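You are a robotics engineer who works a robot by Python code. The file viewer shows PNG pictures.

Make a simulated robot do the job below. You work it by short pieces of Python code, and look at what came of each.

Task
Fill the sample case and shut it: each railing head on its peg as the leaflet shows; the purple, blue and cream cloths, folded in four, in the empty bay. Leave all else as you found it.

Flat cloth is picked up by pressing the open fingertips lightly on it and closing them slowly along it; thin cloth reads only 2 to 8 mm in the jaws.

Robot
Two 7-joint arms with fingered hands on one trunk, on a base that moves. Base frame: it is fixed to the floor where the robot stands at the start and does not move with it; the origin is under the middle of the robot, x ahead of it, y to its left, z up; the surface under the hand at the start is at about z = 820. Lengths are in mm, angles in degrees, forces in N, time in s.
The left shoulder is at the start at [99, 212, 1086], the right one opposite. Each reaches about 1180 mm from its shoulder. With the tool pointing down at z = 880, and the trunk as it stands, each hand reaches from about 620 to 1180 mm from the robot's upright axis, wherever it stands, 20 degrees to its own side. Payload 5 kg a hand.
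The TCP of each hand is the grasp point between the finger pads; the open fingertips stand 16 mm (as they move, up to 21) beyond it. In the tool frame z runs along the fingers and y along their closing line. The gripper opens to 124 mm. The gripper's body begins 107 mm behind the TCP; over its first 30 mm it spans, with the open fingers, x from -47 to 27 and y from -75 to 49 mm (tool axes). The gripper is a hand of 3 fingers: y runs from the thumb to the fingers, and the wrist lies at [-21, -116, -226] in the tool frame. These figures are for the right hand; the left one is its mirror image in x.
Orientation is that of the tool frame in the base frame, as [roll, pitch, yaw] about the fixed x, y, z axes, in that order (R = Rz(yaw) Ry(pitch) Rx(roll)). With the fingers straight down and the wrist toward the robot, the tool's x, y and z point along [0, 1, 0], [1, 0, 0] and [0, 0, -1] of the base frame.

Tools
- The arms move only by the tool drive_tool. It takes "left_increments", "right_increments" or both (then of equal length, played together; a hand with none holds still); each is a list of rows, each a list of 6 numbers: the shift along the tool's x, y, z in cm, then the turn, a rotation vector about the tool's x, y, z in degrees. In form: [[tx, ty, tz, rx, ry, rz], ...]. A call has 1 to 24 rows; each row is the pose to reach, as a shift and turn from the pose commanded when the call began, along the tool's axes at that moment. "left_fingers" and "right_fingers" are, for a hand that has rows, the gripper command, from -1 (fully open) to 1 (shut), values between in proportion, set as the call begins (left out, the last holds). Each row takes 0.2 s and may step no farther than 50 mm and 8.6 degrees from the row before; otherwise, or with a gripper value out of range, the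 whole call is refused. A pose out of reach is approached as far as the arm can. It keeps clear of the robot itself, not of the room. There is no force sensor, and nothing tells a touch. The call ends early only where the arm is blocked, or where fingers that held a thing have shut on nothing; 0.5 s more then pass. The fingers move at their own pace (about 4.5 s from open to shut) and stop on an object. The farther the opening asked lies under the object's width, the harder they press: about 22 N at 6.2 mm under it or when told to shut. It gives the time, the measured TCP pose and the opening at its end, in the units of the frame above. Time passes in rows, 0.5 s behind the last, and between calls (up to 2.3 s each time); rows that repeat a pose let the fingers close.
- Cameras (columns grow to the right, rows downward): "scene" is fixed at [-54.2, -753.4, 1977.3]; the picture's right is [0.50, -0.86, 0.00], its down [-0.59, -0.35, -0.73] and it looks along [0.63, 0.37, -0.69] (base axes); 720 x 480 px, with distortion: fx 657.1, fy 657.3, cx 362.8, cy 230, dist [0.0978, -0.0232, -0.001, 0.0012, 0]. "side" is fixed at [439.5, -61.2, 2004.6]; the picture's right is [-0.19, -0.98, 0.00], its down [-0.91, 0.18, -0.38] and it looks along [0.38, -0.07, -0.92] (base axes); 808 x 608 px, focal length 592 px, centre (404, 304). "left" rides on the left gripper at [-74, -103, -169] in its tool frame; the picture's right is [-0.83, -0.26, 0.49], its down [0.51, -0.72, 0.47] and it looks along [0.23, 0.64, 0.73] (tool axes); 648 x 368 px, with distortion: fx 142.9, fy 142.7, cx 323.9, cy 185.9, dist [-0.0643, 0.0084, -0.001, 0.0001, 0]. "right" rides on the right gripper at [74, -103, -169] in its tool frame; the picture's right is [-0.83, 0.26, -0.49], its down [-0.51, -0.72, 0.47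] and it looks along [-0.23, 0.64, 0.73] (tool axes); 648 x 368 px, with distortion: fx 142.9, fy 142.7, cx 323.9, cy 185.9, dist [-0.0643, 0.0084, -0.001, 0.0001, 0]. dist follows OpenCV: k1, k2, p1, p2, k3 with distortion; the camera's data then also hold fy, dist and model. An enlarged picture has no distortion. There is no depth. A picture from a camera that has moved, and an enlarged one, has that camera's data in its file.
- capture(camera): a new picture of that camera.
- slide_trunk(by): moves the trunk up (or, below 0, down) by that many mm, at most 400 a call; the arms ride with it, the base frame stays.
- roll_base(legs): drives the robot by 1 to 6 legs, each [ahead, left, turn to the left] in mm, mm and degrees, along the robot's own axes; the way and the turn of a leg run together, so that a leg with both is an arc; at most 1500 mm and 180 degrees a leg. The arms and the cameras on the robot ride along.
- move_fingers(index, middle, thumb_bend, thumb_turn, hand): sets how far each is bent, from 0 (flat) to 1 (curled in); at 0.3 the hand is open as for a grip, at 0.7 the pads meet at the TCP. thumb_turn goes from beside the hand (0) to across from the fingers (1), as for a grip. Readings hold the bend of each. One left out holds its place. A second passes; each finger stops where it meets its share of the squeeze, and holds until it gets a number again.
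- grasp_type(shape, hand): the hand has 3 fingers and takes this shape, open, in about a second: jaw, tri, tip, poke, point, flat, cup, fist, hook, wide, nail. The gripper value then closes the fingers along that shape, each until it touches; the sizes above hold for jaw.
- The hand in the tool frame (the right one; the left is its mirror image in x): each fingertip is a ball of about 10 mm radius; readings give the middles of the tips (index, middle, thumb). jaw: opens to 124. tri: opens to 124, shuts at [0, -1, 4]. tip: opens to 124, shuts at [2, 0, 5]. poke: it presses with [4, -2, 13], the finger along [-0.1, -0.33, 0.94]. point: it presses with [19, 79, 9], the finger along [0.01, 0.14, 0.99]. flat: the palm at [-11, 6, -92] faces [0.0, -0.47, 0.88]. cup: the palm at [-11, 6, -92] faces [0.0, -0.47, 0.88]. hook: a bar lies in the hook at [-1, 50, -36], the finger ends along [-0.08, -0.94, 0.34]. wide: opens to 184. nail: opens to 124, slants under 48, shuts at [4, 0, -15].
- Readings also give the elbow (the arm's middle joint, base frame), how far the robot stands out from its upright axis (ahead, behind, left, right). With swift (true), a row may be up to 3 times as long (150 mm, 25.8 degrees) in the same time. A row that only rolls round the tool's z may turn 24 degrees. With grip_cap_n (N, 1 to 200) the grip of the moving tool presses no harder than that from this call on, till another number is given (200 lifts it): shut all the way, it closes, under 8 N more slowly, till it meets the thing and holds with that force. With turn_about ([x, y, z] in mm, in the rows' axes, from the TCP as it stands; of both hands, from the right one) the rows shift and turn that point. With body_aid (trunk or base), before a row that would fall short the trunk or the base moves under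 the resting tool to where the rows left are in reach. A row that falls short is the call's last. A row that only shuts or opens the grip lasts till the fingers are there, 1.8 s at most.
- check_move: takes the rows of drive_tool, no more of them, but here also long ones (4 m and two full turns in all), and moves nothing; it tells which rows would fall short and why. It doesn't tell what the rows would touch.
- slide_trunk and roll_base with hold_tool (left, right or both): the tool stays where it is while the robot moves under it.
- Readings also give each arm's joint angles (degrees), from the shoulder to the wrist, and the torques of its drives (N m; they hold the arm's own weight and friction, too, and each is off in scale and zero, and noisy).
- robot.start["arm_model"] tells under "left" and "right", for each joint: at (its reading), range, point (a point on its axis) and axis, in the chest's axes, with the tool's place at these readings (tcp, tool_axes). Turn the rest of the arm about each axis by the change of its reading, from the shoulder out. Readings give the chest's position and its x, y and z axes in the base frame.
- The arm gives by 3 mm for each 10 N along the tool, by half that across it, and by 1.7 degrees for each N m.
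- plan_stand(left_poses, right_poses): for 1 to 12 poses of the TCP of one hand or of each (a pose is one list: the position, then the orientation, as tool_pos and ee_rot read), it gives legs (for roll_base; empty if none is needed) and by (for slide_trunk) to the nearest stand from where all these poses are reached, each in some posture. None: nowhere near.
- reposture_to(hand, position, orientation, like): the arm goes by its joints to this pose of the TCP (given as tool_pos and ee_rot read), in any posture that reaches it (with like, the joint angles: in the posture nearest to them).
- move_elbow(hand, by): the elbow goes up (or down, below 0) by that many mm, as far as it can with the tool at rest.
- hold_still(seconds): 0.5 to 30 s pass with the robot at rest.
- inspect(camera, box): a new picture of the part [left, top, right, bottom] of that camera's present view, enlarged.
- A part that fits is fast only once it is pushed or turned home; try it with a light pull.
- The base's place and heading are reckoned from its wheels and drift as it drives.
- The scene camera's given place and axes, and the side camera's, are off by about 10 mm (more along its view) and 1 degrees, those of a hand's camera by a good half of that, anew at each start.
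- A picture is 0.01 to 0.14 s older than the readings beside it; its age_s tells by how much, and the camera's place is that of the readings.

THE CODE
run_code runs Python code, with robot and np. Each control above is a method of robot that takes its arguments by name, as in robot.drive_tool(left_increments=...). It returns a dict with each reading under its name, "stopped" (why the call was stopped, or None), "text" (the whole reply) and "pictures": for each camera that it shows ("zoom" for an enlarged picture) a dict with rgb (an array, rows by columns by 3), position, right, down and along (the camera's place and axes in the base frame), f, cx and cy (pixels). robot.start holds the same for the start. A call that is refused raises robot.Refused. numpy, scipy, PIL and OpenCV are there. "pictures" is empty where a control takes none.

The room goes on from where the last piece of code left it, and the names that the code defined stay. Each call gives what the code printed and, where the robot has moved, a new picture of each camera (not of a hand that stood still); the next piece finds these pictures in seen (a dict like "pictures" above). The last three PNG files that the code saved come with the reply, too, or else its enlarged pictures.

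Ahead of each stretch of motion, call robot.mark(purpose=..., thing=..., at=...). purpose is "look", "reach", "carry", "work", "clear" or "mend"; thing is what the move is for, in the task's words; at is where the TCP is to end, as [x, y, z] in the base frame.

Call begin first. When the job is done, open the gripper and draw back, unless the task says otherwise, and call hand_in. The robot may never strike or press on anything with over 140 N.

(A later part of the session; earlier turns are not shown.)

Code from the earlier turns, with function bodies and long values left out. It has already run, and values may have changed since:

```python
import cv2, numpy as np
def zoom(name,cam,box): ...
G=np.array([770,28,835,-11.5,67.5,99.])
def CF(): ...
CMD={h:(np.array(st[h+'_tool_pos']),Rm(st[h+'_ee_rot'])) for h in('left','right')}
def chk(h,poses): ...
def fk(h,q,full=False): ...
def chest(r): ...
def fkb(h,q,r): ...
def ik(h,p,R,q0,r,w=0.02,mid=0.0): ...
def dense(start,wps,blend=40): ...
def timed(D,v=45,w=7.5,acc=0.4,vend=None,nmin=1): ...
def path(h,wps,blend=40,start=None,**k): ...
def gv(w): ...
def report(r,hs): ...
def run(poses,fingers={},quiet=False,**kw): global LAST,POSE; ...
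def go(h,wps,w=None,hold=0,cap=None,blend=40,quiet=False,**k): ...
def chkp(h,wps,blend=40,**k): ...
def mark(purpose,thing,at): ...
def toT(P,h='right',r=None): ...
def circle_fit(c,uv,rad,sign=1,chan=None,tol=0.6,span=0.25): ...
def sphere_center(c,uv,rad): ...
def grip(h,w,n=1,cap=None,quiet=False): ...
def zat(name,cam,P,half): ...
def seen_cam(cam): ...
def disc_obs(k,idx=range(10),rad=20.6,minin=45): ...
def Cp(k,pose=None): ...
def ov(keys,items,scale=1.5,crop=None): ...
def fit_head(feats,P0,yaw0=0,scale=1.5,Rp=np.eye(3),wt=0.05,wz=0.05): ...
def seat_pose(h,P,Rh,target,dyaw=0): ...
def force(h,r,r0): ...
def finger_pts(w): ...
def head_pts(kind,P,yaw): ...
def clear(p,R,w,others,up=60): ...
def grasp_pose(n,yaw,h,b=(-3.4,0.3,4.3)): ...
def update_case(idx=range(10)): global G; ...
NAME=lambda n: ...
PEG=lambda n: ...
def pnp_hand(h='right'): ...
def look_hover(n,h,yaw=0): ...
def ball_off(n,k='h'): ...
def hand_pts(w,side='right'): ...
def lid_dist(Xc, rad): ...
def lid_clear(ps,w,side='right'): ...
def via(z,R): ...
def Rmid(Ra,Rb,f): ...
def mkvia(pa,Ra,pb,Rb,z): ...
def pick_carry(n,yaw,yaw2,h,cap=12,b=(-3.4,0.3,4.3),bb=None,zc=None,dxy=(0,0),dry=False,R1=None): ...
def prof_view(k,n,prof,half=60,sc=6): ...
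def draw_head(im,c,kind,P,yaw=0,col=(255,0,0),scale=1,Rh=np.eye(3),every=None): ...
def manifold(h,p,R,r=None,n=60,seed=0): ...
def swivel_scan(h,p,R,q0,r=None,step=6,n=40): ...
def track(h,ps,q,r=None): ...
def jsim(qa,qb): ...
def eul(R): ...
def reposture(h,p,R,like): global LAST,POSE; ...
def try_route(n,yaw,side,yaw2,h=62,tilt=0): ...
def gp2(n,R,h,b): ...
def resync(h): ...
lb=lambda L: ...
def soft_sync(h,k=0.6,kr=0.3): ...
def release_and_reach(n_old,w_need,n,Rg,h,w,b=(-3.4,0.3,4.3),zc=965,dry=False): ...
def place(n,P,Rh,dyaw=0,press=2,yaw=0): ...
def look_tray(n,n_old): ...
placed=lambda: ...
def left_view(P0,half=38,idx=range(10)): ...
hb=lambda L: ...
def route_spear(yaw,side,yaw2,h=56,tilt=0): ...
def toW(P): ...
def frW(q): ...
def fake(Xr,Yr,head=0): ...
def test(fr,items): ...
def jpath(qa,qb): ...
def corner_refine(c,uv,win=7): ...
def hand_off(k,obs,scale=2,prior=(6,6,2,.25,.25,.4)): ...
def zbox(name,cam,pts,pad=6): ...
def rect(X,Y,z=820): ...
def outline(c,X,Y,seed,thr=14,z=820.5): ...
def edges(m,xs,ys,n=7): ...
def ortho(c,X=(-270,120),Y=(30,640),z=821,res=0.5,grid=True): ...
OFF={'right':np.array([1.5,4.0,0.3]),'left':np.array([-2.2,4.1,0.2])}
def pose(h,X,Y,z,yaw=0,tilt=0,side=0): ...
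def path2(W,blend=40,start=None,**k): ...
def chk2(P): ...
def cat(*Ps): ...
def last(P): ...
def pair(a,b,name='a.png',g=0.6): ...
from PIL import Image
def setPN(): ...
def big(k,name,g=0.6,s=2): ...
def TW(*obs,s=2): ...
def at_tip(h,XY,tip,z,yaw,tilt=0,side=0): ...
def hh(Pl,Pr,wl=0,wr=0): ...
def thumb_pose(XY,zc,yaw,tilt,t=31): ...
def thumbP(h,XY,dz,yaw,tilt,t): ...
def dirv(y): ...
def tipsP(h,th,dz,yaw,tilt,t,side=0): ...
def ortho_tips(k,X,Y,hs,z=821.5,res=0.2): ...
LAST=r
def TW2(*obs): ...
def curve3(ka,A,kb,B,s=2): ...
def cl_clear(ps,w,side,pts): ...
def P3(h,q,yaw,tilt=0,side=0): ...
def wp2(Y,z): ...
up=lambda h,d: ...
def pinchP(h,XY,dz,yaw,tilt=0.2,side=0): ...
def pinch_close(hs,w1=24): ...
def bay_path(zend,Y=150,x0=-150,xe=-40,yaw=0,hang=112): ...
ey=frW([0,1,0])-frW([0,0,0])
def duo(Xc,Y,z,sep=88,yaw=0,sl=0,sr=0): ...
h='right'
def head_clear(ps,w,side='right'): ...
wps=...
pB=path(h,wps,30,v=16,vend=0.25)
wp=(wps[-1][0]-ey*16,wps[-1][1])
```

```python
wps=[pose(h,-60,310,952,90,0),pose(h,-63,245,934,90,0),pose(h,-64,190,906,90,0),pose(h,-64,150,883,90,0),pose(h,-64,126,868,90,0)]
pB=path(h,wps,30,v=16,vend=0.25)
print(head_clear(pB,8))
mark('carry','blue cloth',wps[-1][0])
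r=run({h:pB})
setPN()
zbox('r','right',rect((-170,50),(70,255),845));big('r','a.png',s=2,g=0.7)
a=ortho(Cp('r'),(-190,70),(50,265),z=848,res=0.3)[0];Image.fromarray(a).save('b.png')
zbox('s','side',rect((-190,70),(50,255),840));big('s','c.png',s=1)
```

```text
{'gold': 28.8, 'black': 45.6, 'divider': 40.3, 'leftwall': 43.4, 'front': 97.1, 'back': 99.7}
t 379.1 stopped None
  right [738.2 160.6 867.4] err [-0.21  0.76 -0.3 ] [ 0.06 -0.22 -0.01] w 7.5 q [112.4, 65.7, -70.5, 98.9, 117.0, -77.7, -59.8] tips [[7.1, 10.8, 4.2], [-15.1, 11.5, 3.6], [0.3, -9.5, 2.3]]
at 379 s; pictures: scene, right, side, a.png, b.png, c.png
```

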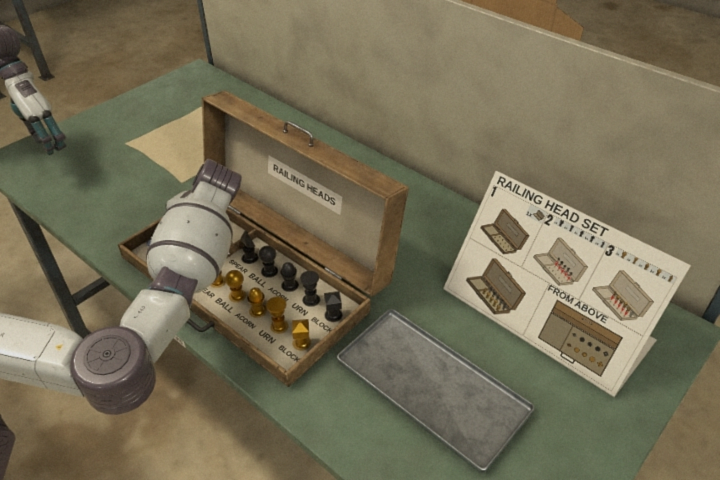

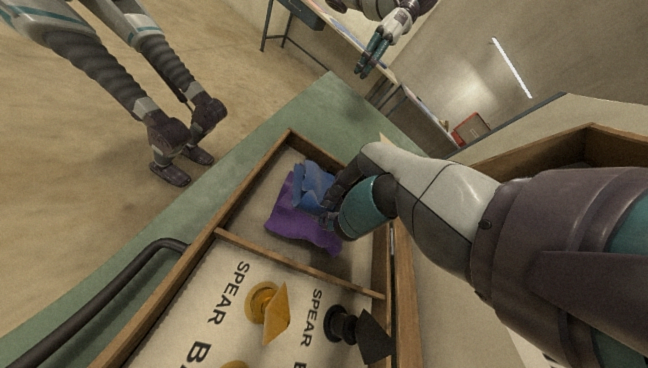

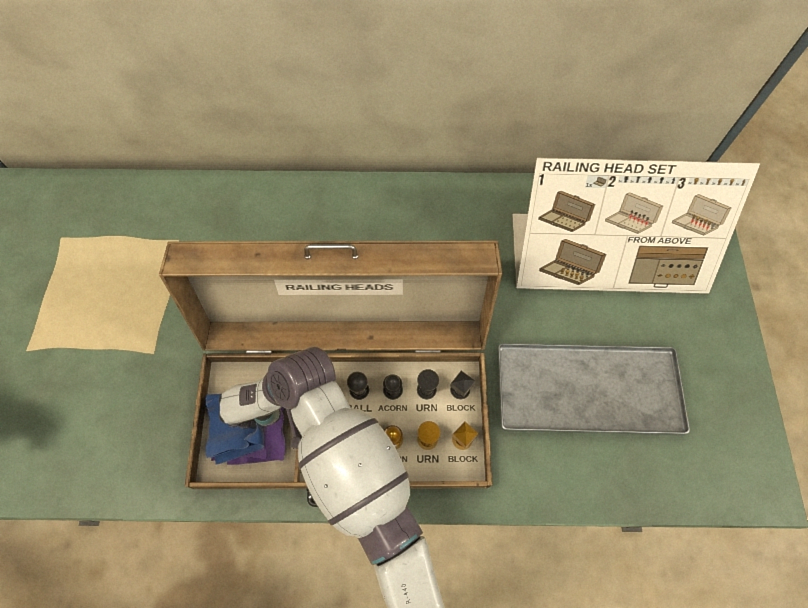

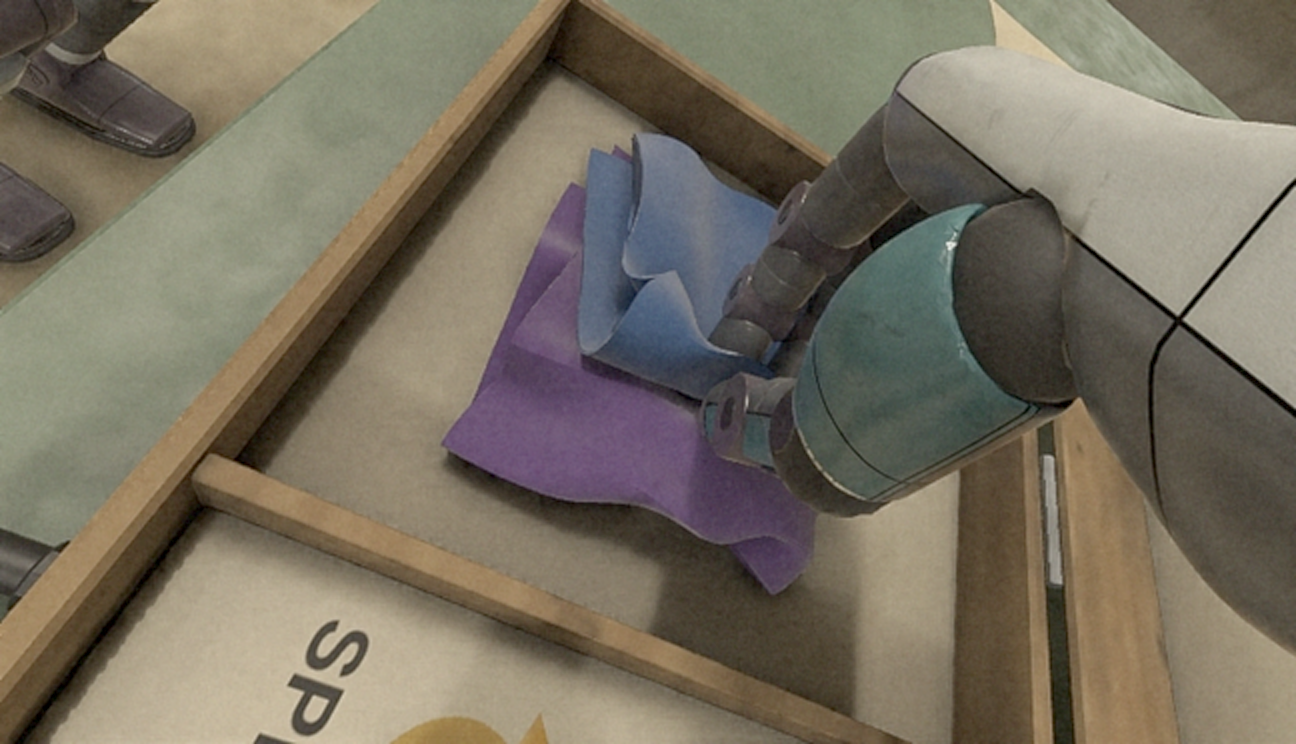

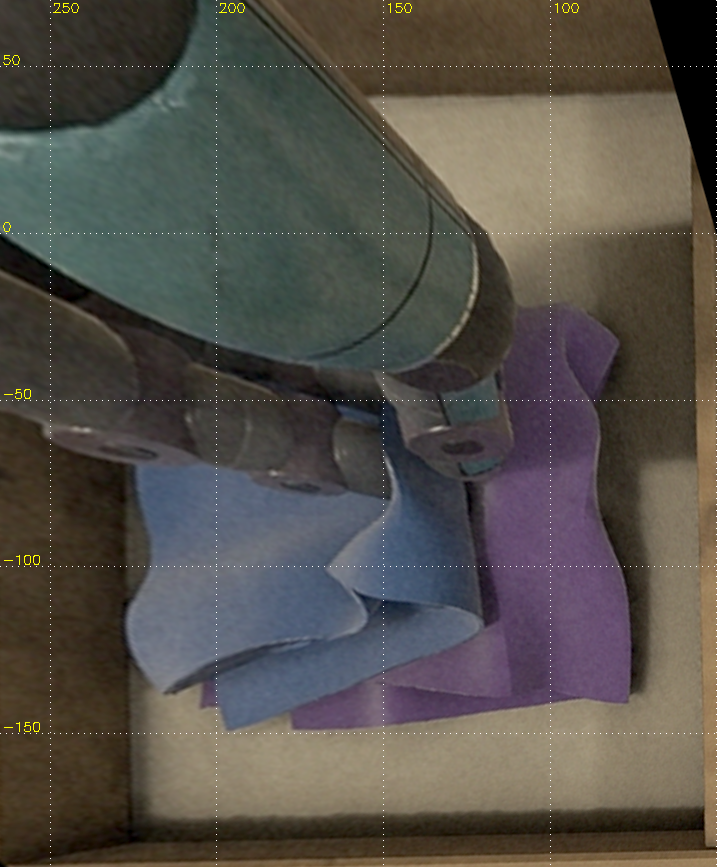

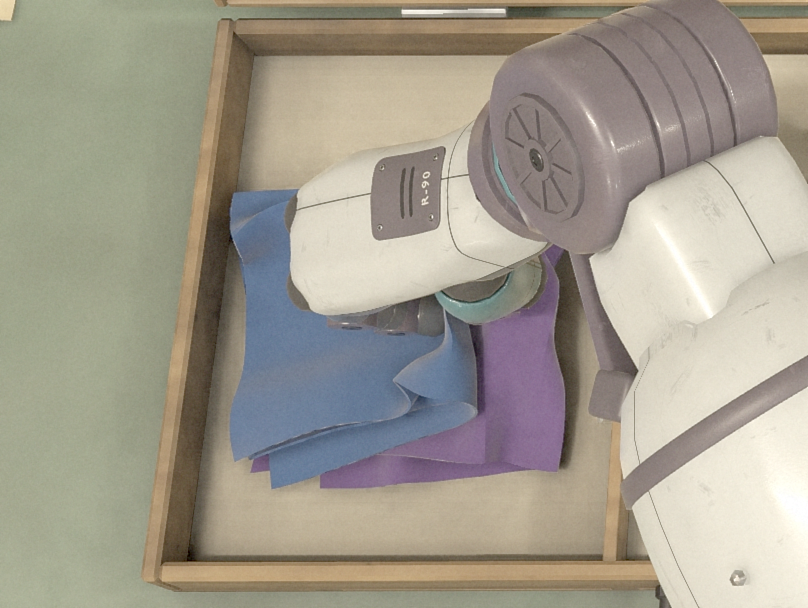

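```python
def arm_clear(h,ps,q0=None,verbose=False):
    q=np.array(LAST[h+'_joint angles'] if q0 is None else q0,float);ex_,ey_=CF();M=np.array([ex_,ey_,[0,0,1]]);out=[]
    for p,R in ps:
        q,e=ik(h,p,R,q,LAST)
        _,_,pts,ax=fkb(h,q,LAST)
        wr=p+R@np.array([-21 if h=='right' else 21,-116,-226]);el=pts[3];L=np.linalg.norm(el-wr);u=(el-wr)/L
        S=np.array([wr+u*d for d in(0,50,100,150,200,250,300,350)]);rad=np.array([68,55,55,72,80,75,55,55])
        out.append(round(float(lid_dist((S-[G[0],G[1],0])@M.T,rad)),0))
        if verbose: print(toW(p).round(),toW(wr).round(),toW(el).round(),q.round(),round(e,2),out[-1])
    return out
wp=(CMD[h][0]-ey*20,CMD[h][1])
print(head_clear([wp,(wp[0]+[0,0,50],wp[1])],22))
Wn={'right':[pose('right',-62,112,935,90,0),pose('right',-50,300,965,55,0),pose('right',90,398,935,8,0),pinchP('right',(217,396),45,0)],
    'left':[pose('left',-110,640,960,-80,0),pose('left',-20,660,960,-45,0),pose('left',120,630,930,-8,0),pinchP('left',(223,614),45,0)]}
Pn=path2(Wn,60,start={'right':wp,'left':CMD['left']})
print(len(Pn['right']),lid_clear(Pn['right'],42),min(hh(a,b,42,42)[0] for a,b in zip(Pn['left'],Pn['right'])))
print(arm_clear('right',Pn['right'][::2]+[Pn['right'][-1],pinchP('right',(217,396),-5,0),pinchP('right',(217,396),150,0)],verbose=True))
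print(toW(LAST['right_elbow']))
```

```text
{'gold': 12.8, 'black': 34.9, 'divider': 16.2, 'leftwall': 92.4, 'front': 97.1, 'back': 99.7}
17 63.7 20.4
[-68. 103. 883.] [ -47.  -13. 1109.] [-444. -196. 1044.] [113.  66. -70.  97. 118. -80. -61.] 0.0 95.0
[-64. 143. 939.] [ -56.   25. 1165.] [-429. -189. 1060.] [118.  65. -69. 100. 116. -79. -48.] 0.0 115.0
[-59. 223. 953.] [ -81.  107. 1179.] [-404. -175. 1067.] [120.  61. -70. 108. 106. -70. -24.] 0.0 141.0
[-43. 290. 960.] [ -94.  183. 1186.] [-366. -148. 1074.] [123.  56. -73. 111.  93. -67.   1.] 0.0 155.0
[ -7. 330. 955.] [ -83.  240. 1181.] [-327. -114. 1078.] [124.  50. -75. 110.  80. -68.  22.] 0.0 142.0
[ 38. 361. 945.] [ -59.  294. 1171.] [-290.  -73. 1080.] [125.  43. -77. 106.  70. -72.  39.] 0.0 119.0
[ 95. 390. 930.] [ -15.  349. 1156.] [-251.  -19. 1080.] [125.  35. -80.  97.  61. -77.  53.] 0.0 96.0
[176. 396. 898.] [  61.  370. 1124.] [-224.   34. 1070.] [124.  28. -81.  83.  57. -74.  54.] 0.0 56.0
[216. 395. 881.] [ 100.  374. 1107.] [-212.   62. 1064.] [123.  24. -82.  75.  57. -72.  53.] 0.0 39.0
[216. 395. 881.] [ 100.  374. 1107.] [-212.   62. 1064.] [123.  24. -82.  75.  57. -72.  53.] 0.0 39.0
[216. 395. 831.] [ 100.  374. 1057.] [-214.   62. 1039.] [120.  24. -83.  75.  54. -69.  54.] 0.0 32.0
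[216. 395. 986.] [ 100.  374. 1212.] [-210.   72. 1115.] [130.  23. -79.  72.  61. -78.  49.] 0.0 64.0
[95.0, 115.0, 141.0, 155.0, 142.0, 119.0, 96.0, 56.0, 39.0, 39.0, 32.0, 64.0]
[-440.61 -193.05 1038.  ]
at 379 s; pictures: none, as the robot has not moved
```

```python
wp=(CMD[h][0]-ey*18,CMD[h][1])
Wn={'right':[pose('right',-63,114,935,90,0),pose('right',-50,300,965,55,0),pose('right',90,398,935,8,0),pinchP('right',(217,396),45,0)],
    'left':[pose('left',-110,640,960,-80,0),pose('left',-20,660,960,-45,0),pose('left',120,630,930,-8,0),pinchP('left',(223,616),45,0)]}
Wn['right'][0]=Wn['right'][0]+(30,)
Pn=path2(Wn,60,start={'right':wp,'left':CMD['left']})
print(head_clear(Pn['right'][:4],30),[np.round(toW(p)) for p,R in Pn['right'][:4]])
assert chk2({'right':[wp]+Pn['right'],'left':[CMD['left']]+Pn['left']})
mark('clear','blue cloth',wp[0])
run({h:path(h,[wp],v=6)},{h:gv(22)})
run({k:v[:3] for k,v in Pn.items()},quiet=True)
mark('reach','cream cloth',Wn['right'][-1][0])
run({k:v[3:] for k,v in Pn.items()},{'right':gv(42),'left':gv(42)})
setPN()
print(toW(LAST['right_elbow']),arm_clear('right',[CMD['right'],pinchP('right',(217,396),-5,0)]))
zbox('s','side',rect((-190,70),(50,255),840));big('s','a.png',s=1)
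zbox('r','right',rect((70,370),(350,660)));zbox('l','left',rect((70,370),(350,660)))
a=ortho(Cp('r'),(60,380),(350,670),z=820.5,res=0.5)[0];b=ortho(Cp('l'),(60,380),(350,670),z=820.5,res=0.5)[0]
Image.fromarray(np.hstack([b,a])).save('b.png')
```

```text
{'gold': 19.7, 'black': 42.0, 'divider': 22.7, 'leftwall': 76.0, 'front': 99.1, 'back': 101.2} [array([-68., 105., 883.]), array([-67., 109., 915.]), array([-65., 141., 940.]), array([-62., 181., 946.])]
18 rows: every row is in reach
t 380.7 stopped None
  right [734.6 142.3 867.4] err [-0.16  0.09 -0.3 ] [ 0.16 -0.24 -0.01] w 21.1 q [113.0, 66.7, -71.6, 97.7, 118.0, -78.2, -62.0] tips [[7.1, 21.7, 5.2], [-15.5, 21.0, 5.4], [0.8, -22.1, 4.3]]
t 386.3 stopped None
  right [1072.8  370.   881.4] err [ 0.38 -0.03  0.2 ] [0.04 0.2  0.19] w 40.0 q [125.2, 24.4, -85.0, 74.5, 58.7, -70.5, 53.4] tips [[9.1, 31.4, 5.2], [-16.6, 31.3, 5.2], [-0.1, -32.6, 4.4]]
  left [1125.6  576.9  883.5] err [ 0.45 -0.39  0.  ] [ 0.12  0.08 -0.01] w 41.5 q [122.9, 34.5, -80.8, 75.9, 60.1, -68.7, 44.7] tips [[-8.9, 30.3, 5.0], [16.3, 29.7, 4.9], [0.1, -32.4, 3.2]]
[-212.22   61.4  1076.9 ] [39.0, 33.0]
at 386 s; pictures: scene, right, left, side, a.png, b.png
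```

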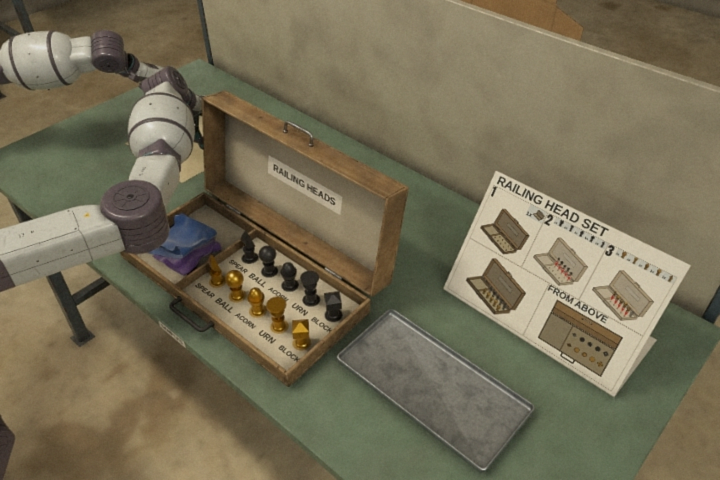

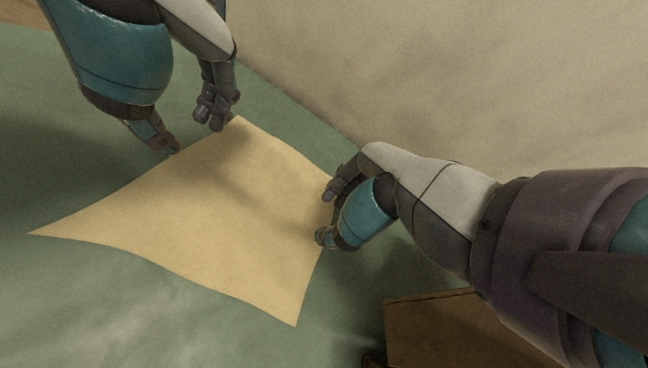

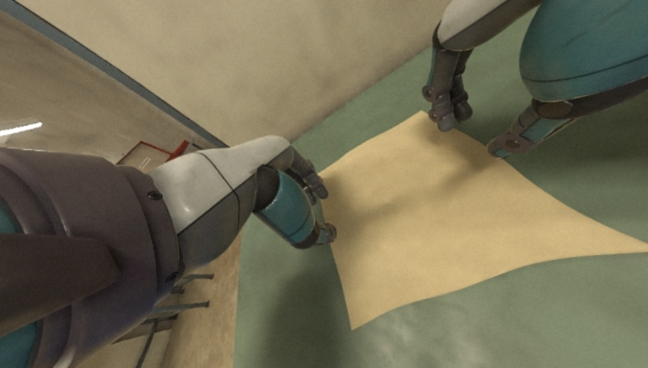

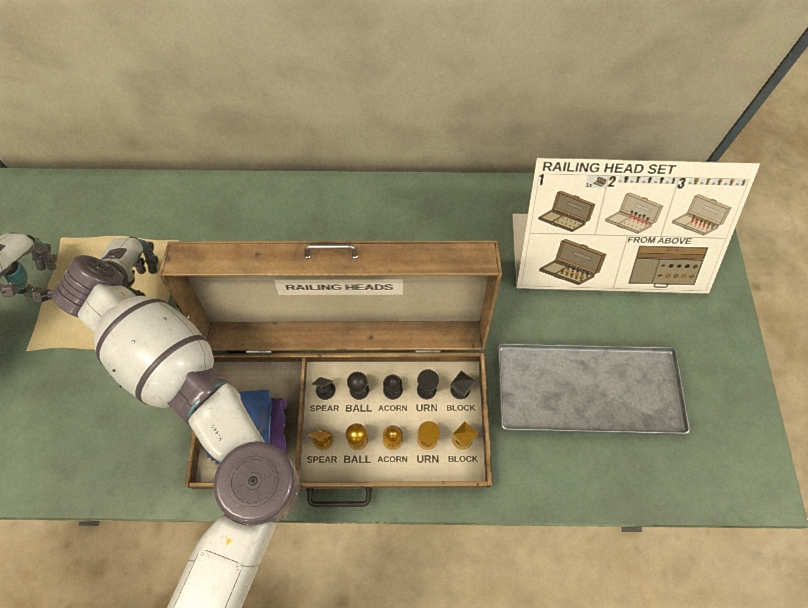

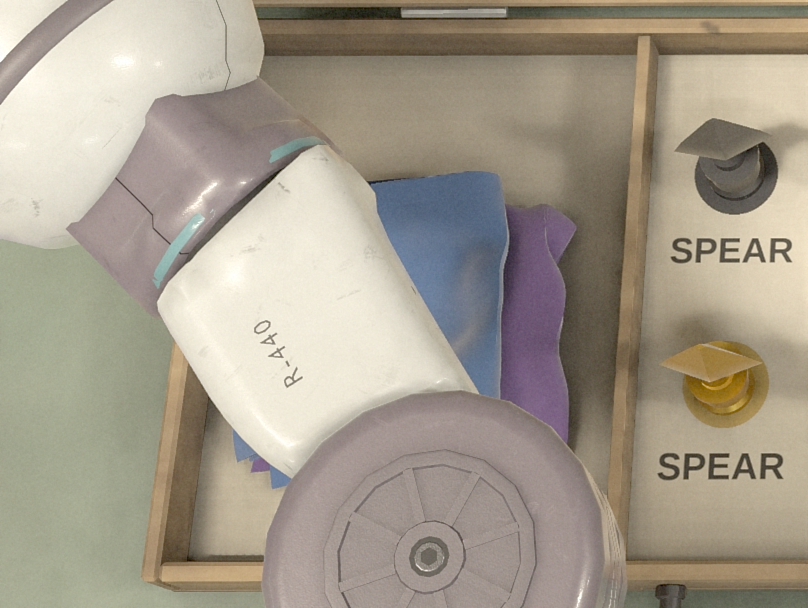

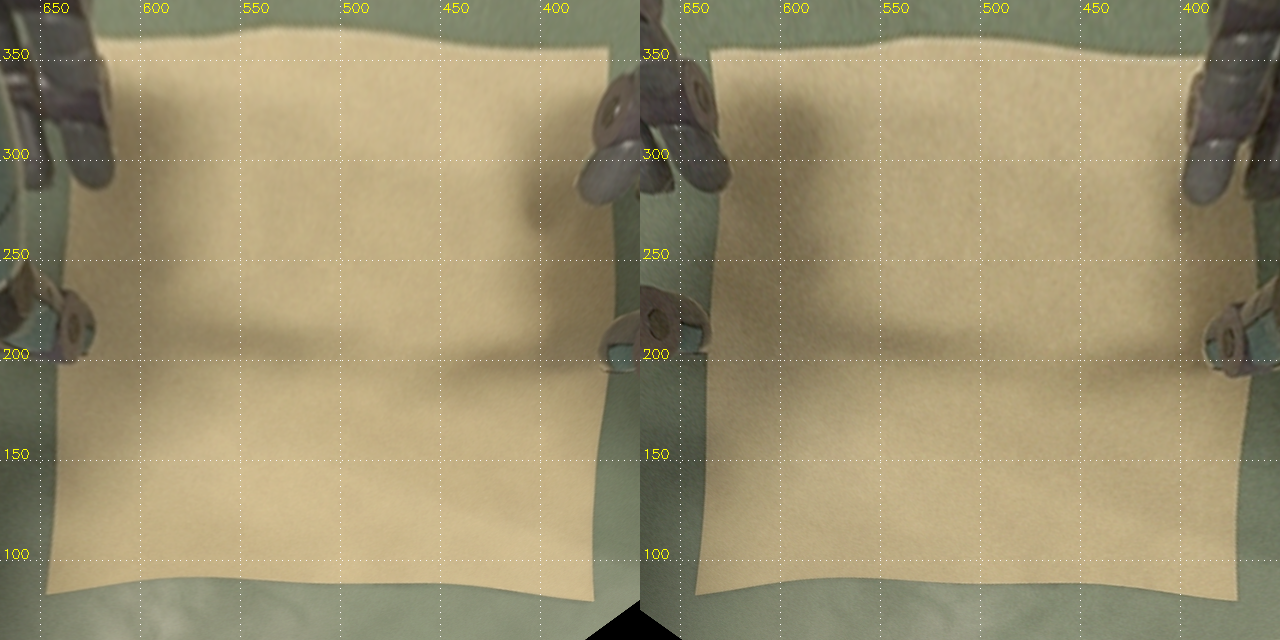

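```python
Tc={'right':pinchP('right',(217,389.5),-5,-1.5),'left':pinchP('left',(223.5,612.5),-5,-1.5)}
print(hh(Tc['left'],Tc['right'],42,42),arm_clear('right',[Tc['right']]))
mark('reach','cream cloth',Tc['right'][0])
Pn=path2({k:[(T[0]+[0,0,14],T[1]),T] for k,T in Tc.items()},10,v=18,vend=0.25)
run({k:v+[v[-1]] for k,v in Pn.items()})
mark('work','cream cloth',Tc['right'][0])
r=pinch_close(['left','right'],20)
setPN();zat('r','right',Tc['right'][0],50);zat('l','left',Tc['left'][0],50);pair('l','r','a.png')
zbox('r2','right',rect((70,370),(350,660)));zbox('l2','left',rect((70,370),(350,660)));pair('l2','r2','b.png')
```

```text
(25.0, array([ -74., -103., -169.,   22.]), array([  74., -103., -169.,   22.])) [32.0]
t 388.1 stopped None
  right [1071.1  363.8  835.7] err [-0.1   0.16  4.5 ] [0.05 0.19 0.09] w 43.2 q [122.3, 24.7, -86.3, 74.5, 56.0, -68.4, 56.2] tips [[9.3, 31.6, 4.7], [-16.6, 31.3, 5.2], [0.6, -31.3, 2.7]]
  left [1124.7  573.   839.6] err [-0.14 -0.79  6.1 ] [ 0.1  -0.02  0.19] w 42.6 q [119.4, 34.3, -80.9, 75.6, 58.1, -65.7, 44.4] tips [[-8.9, 30.3, 5.0], [16.3, 31.6, 3.8], [0.3, -29.9, 2.9]]
t 390.2 stopped None
  left [1124.8  573.4  838.2] err [-0.04 -0.39  4.7 ] [ 0.05 -0.22  0.29] w 14.3 q [119.3, 34.4, -80.9, 75.8, 57.8, -65.5, 44.6] tips [[-8.0, 11.3, 2.8], [15.0, 12.9, 3.8], [-0.6, -12.5, 2.3]]
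  right [1071.4  363.7  834.9] err [0.2  0.06 3.7 ] [0.   0.   0.09] w 13.1 q [122.3, 24.8, -86.3, 74.6, 55.8, -68.3, 56.4] tips [[8.5, 14.8, 4.4], [-15.9, 13.5, 4.5], [-0.8, -12.2, 2.7]]
t 391.7 stopped None
  left [1124.8  573.8  838.7] err [-0.04  0.01  4.2 ] [-0.05 -0.19  0.29] w 3.9 q [119.3, 34.4, -80.9, 75.9, 57.8, -65.5, 44.7] tips [[-9.9, 8.9, 4.1], [16.5, 6.2, 2.7], [-1.9, -9.2, 1.7]]
  right [1071.3  364.2  834.7] err [0.1  0.56 2.5 ] [ 0.05 -0.22  0.19] w 5.1 q [122.2, 24.9, -86.3, 74.9, 55.6, -68.2, 56.6] tips [[8.4, 11.5, 4.1], [-14.8, 7.4, 2.9], [1.7, -6.2, 1.3]]
at 392 s; pictures: scene, right, left, side, a.png, b.png
```

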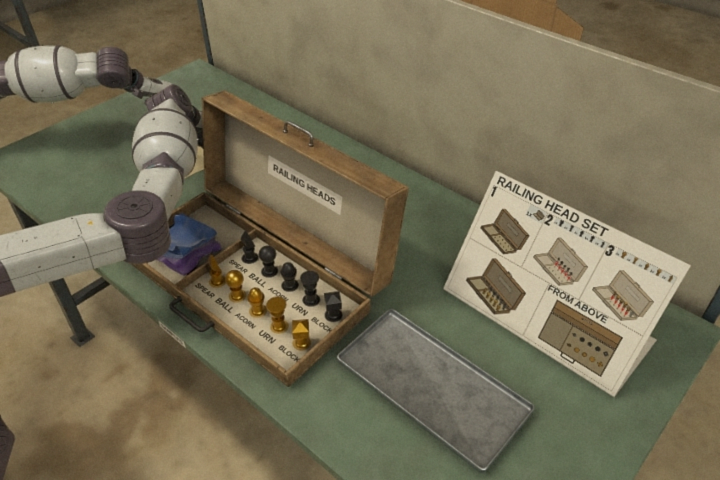

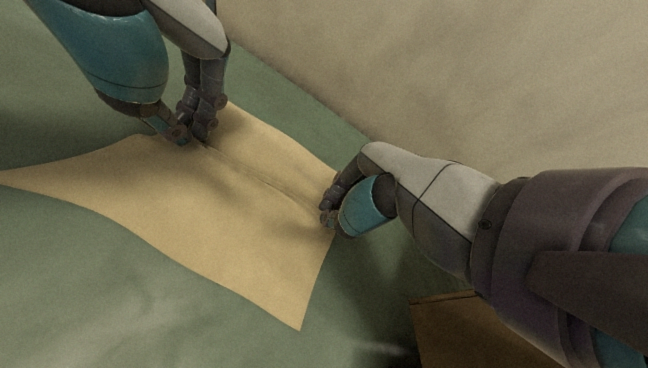

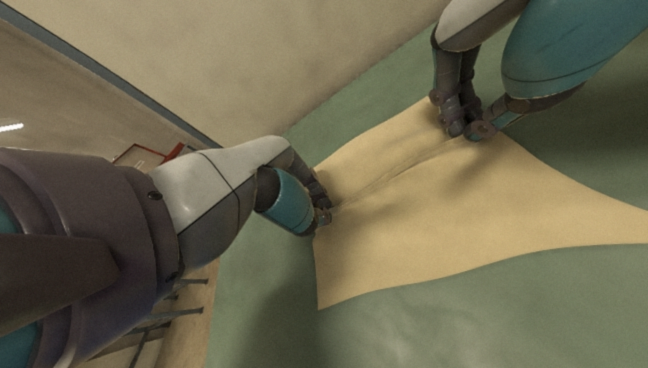

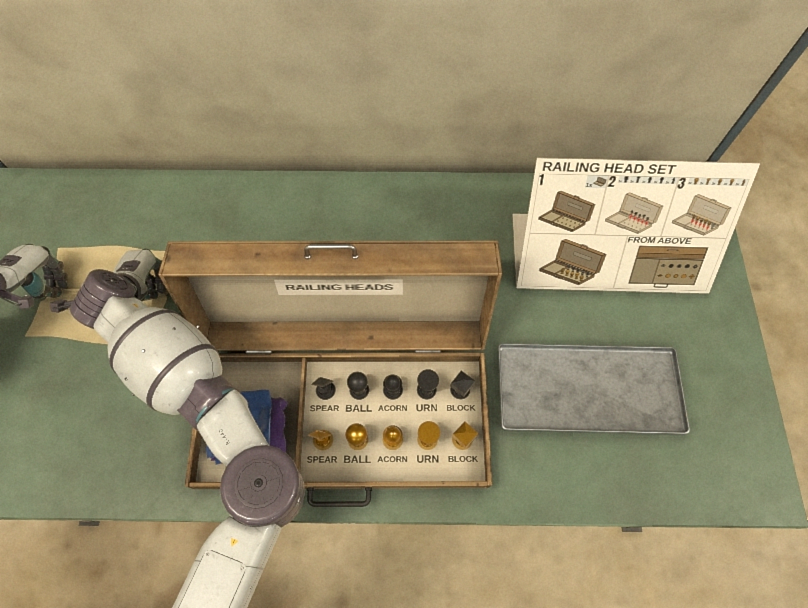

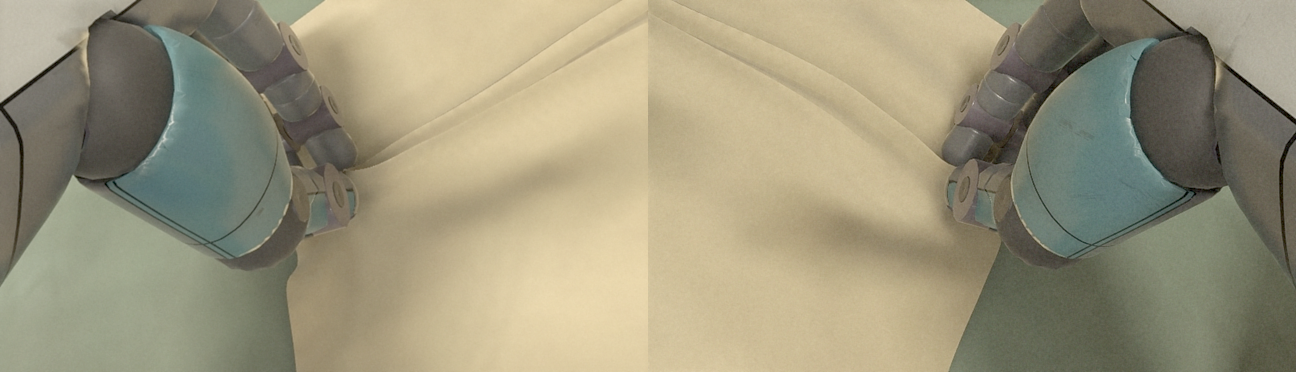

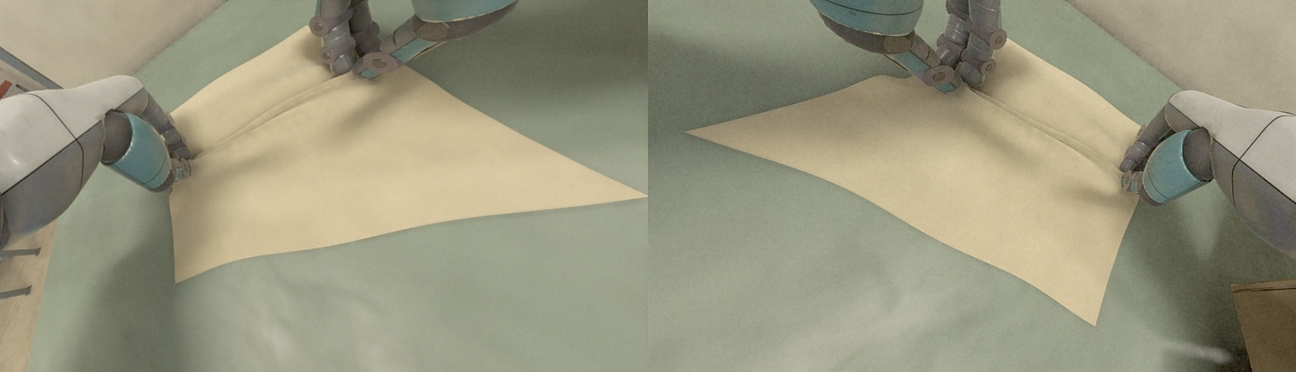

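```python
T1={'right':pinchP('right',(217,393),36,-1.5),'left':pinchP('left',(223.5,609.5),36,-1.5)}
mark('work','cream cloth',T1['right'][0])
Pn=path2({k:[T] for k,T in T1.items()},10,v=10)
r=run(Pn)
setPN();zat('r','right',T1['right'][0],50);zat('l','left',T1['left'][0],50);pair('l','r','a.png')
zbox('r2','right',rect((70,370),(350,660)));zbox('l2','left',rect((70,370),(350,660)));pair('l2','r2','b.png')
```

```text
t 393.7 stopped None
  right [1072.5  367.3  872.8] err [0.6  0.23 0.6 ] [0.   0.   0.19] w 2.1 q [124.5, 24.6, -84.8, 74.9, 57.3, -70.9, 55.3] tips [[9.5, 10.1, 4.2], [-16.1, 5.7, 3.4], [1.2, -5.3, 0.6]]
  left [1124.5  570.1  874.7] err [ 0.26 -0.75  0.2 ] [0.12 0.07 0.29] w 3.1 q [122.4, 34.1, -80.9, 75.8, 60.1, -67.8, 44.0] tips [[-8.0, 9.1, 4.3], [15.7, 5.5, 3.6], [-0.5, -8.6, 2.5]]
at 394 s; pictures: scene, right, left, side, a.png, b.png
```

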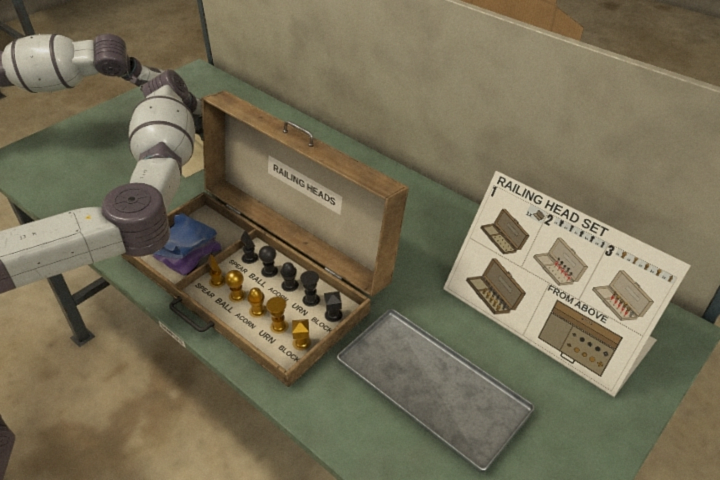

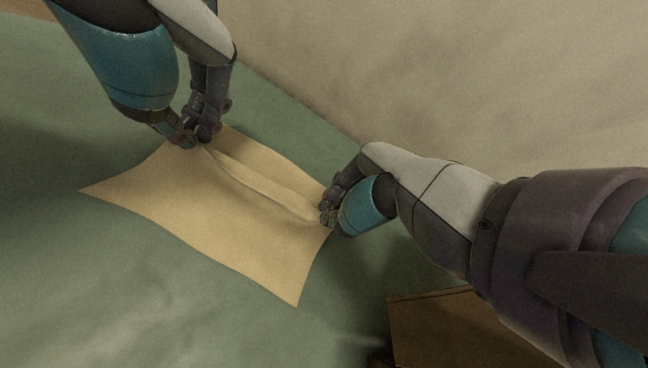

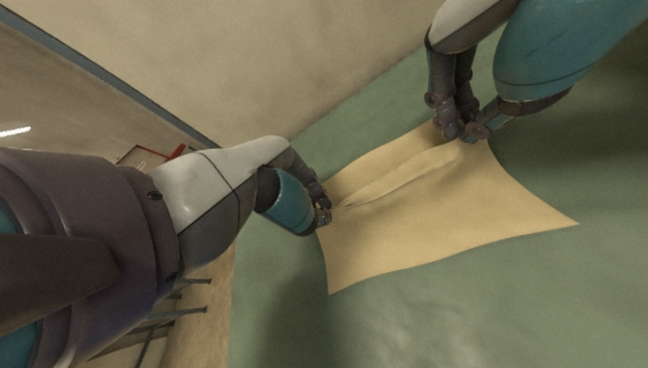

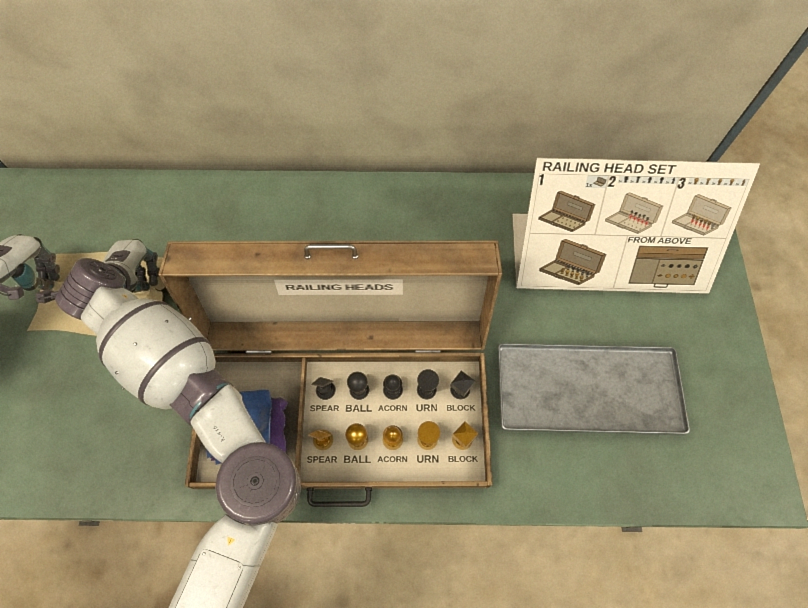

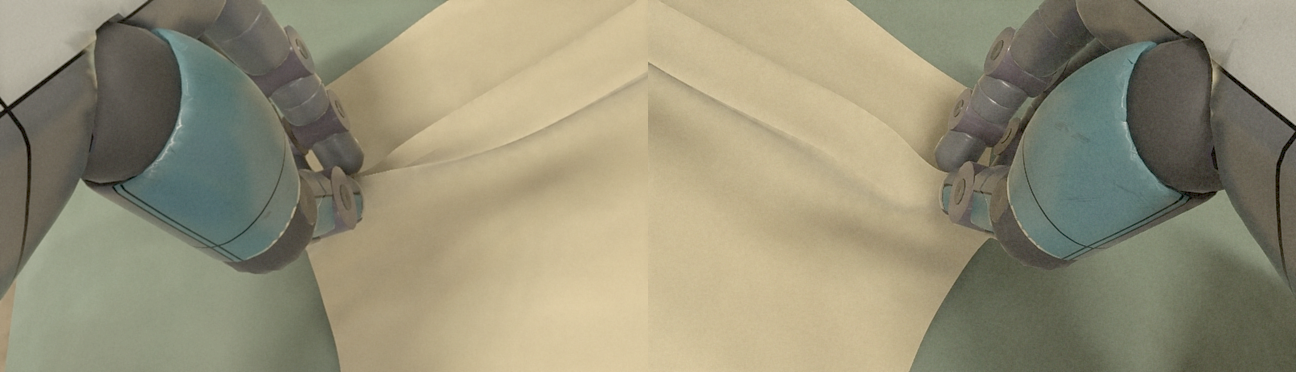

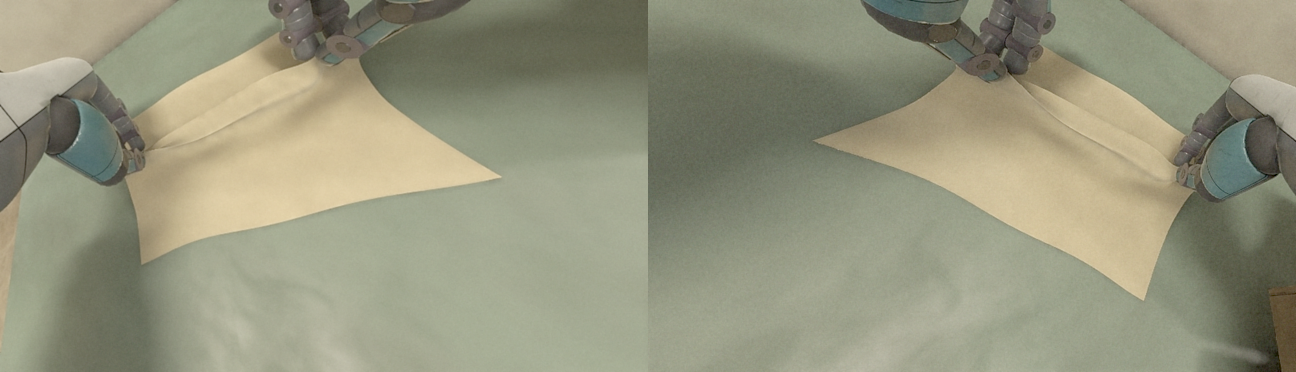

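```python
a=ortho(Cp('r2'),(60,380),(350,670),z=820.5,res=0.5)[0];b=ortho(Cp('l2'),(60,380),(350,670),z=820.5,res=0.5)[0]
Image.fromarray(np.hstack([b,a])).save('b.png')
zat('l3','left',T1['right'][0]-[0,0,15],32);big('l3','a.png',s=2,g=1.3)
zat('r3','right',T1['right'][0]-[0,0,8],30);big('r3','c.png',s=2,g=1.2)
```

```text
at 394 s; pictures: b.png, a.png, c.png
```

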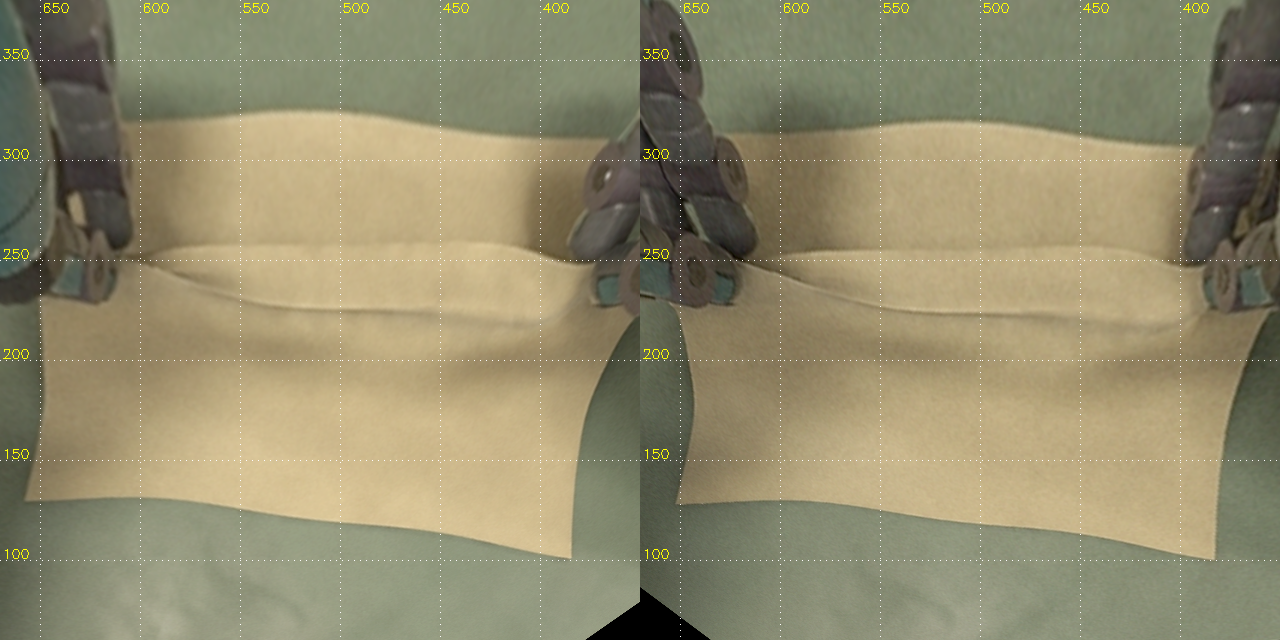

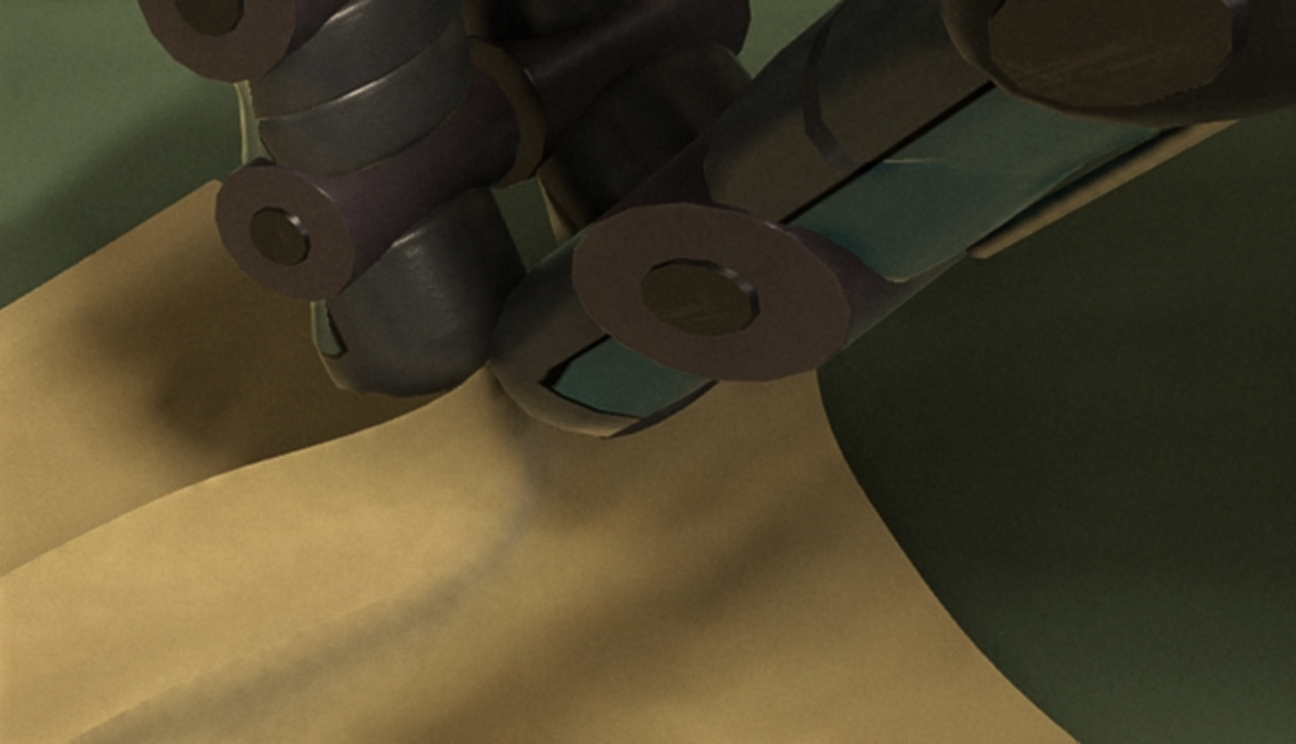

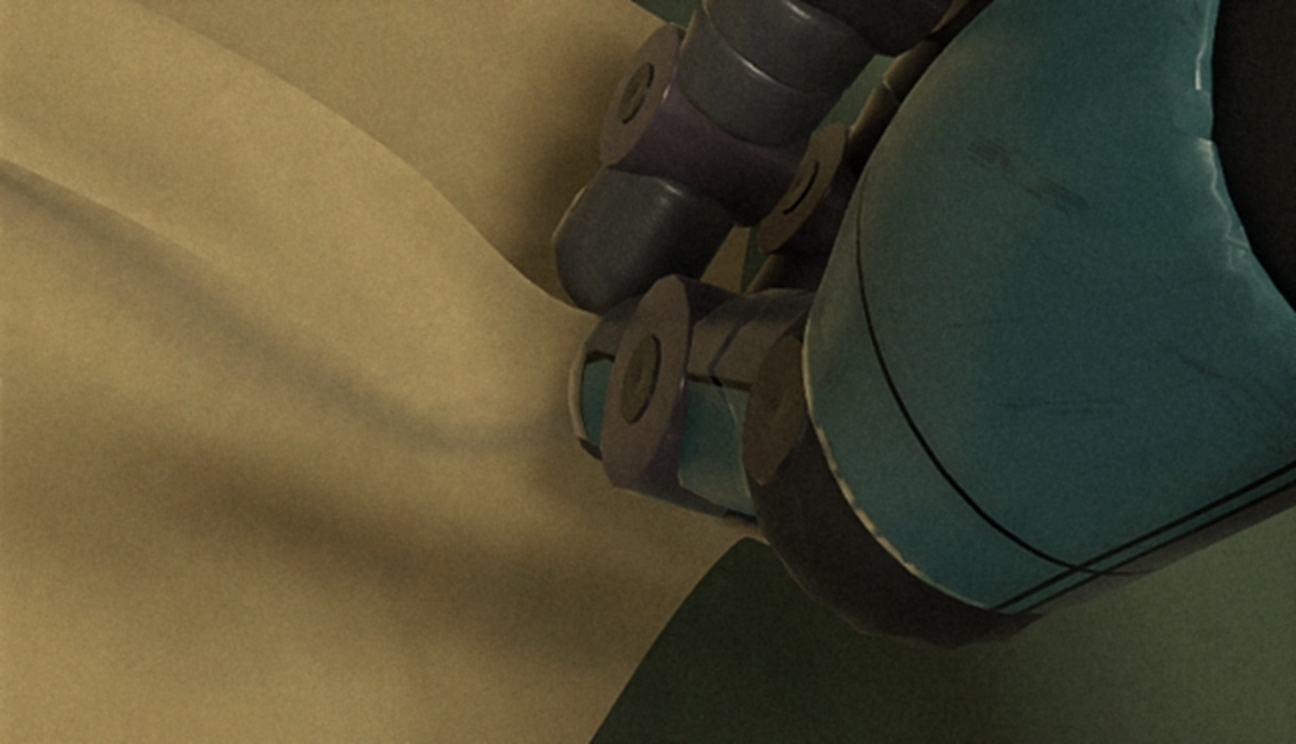

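```python
T2={'right':pinchP('right',(213,391),12,-1.5),'left':pinchP('left',(223.5,609.5),22,-1.5)}
mark('mend','cream cloth',T2['right'][0])
Pn=path2({k:[T] for k,T in T2.items()},10,v=10)
run(Pn,quiet=True)
run({'right':[T2['right']]*7},{'right':gv(46)})
setPN()
zbox('r2','right',rect((70,370),(350,660)));zbox('l2','left',rect((70,370),(350,660)))
a=ortho(Cp('r2'),(60,380),(350,670),z=820.5,res=0.5)[0];b=ortho(Cp('l2'),(60,380),(350,670),z=820.5,res=0.5)[0]
Image.fromarray(np.hstack([b,a])).save('b.png')
zat('l3','left',T2['right'][0]-[0,0,15],42);zat('r3','right',T2['right'][0]-[0,0,8],45);pair('l3','r3','a.png',g=1.1)
```

```text
t 397.5 stopped None
  right [1068.1  366.6  848.7] err [0.52 0.68 0.5 ] [-0.02 -0.1   0.09] w 45.8 q [123.3, 25.1, -86.1, 75.8, 56.3, -69.4, 56.7] tips [[7.0, 32.9, 5.3], [-15.3, 33.0, 4.9], [0.1, -33.7, 2.4]]
at 398 s; pictures: scene, right, left, side, b.png, a.png
```

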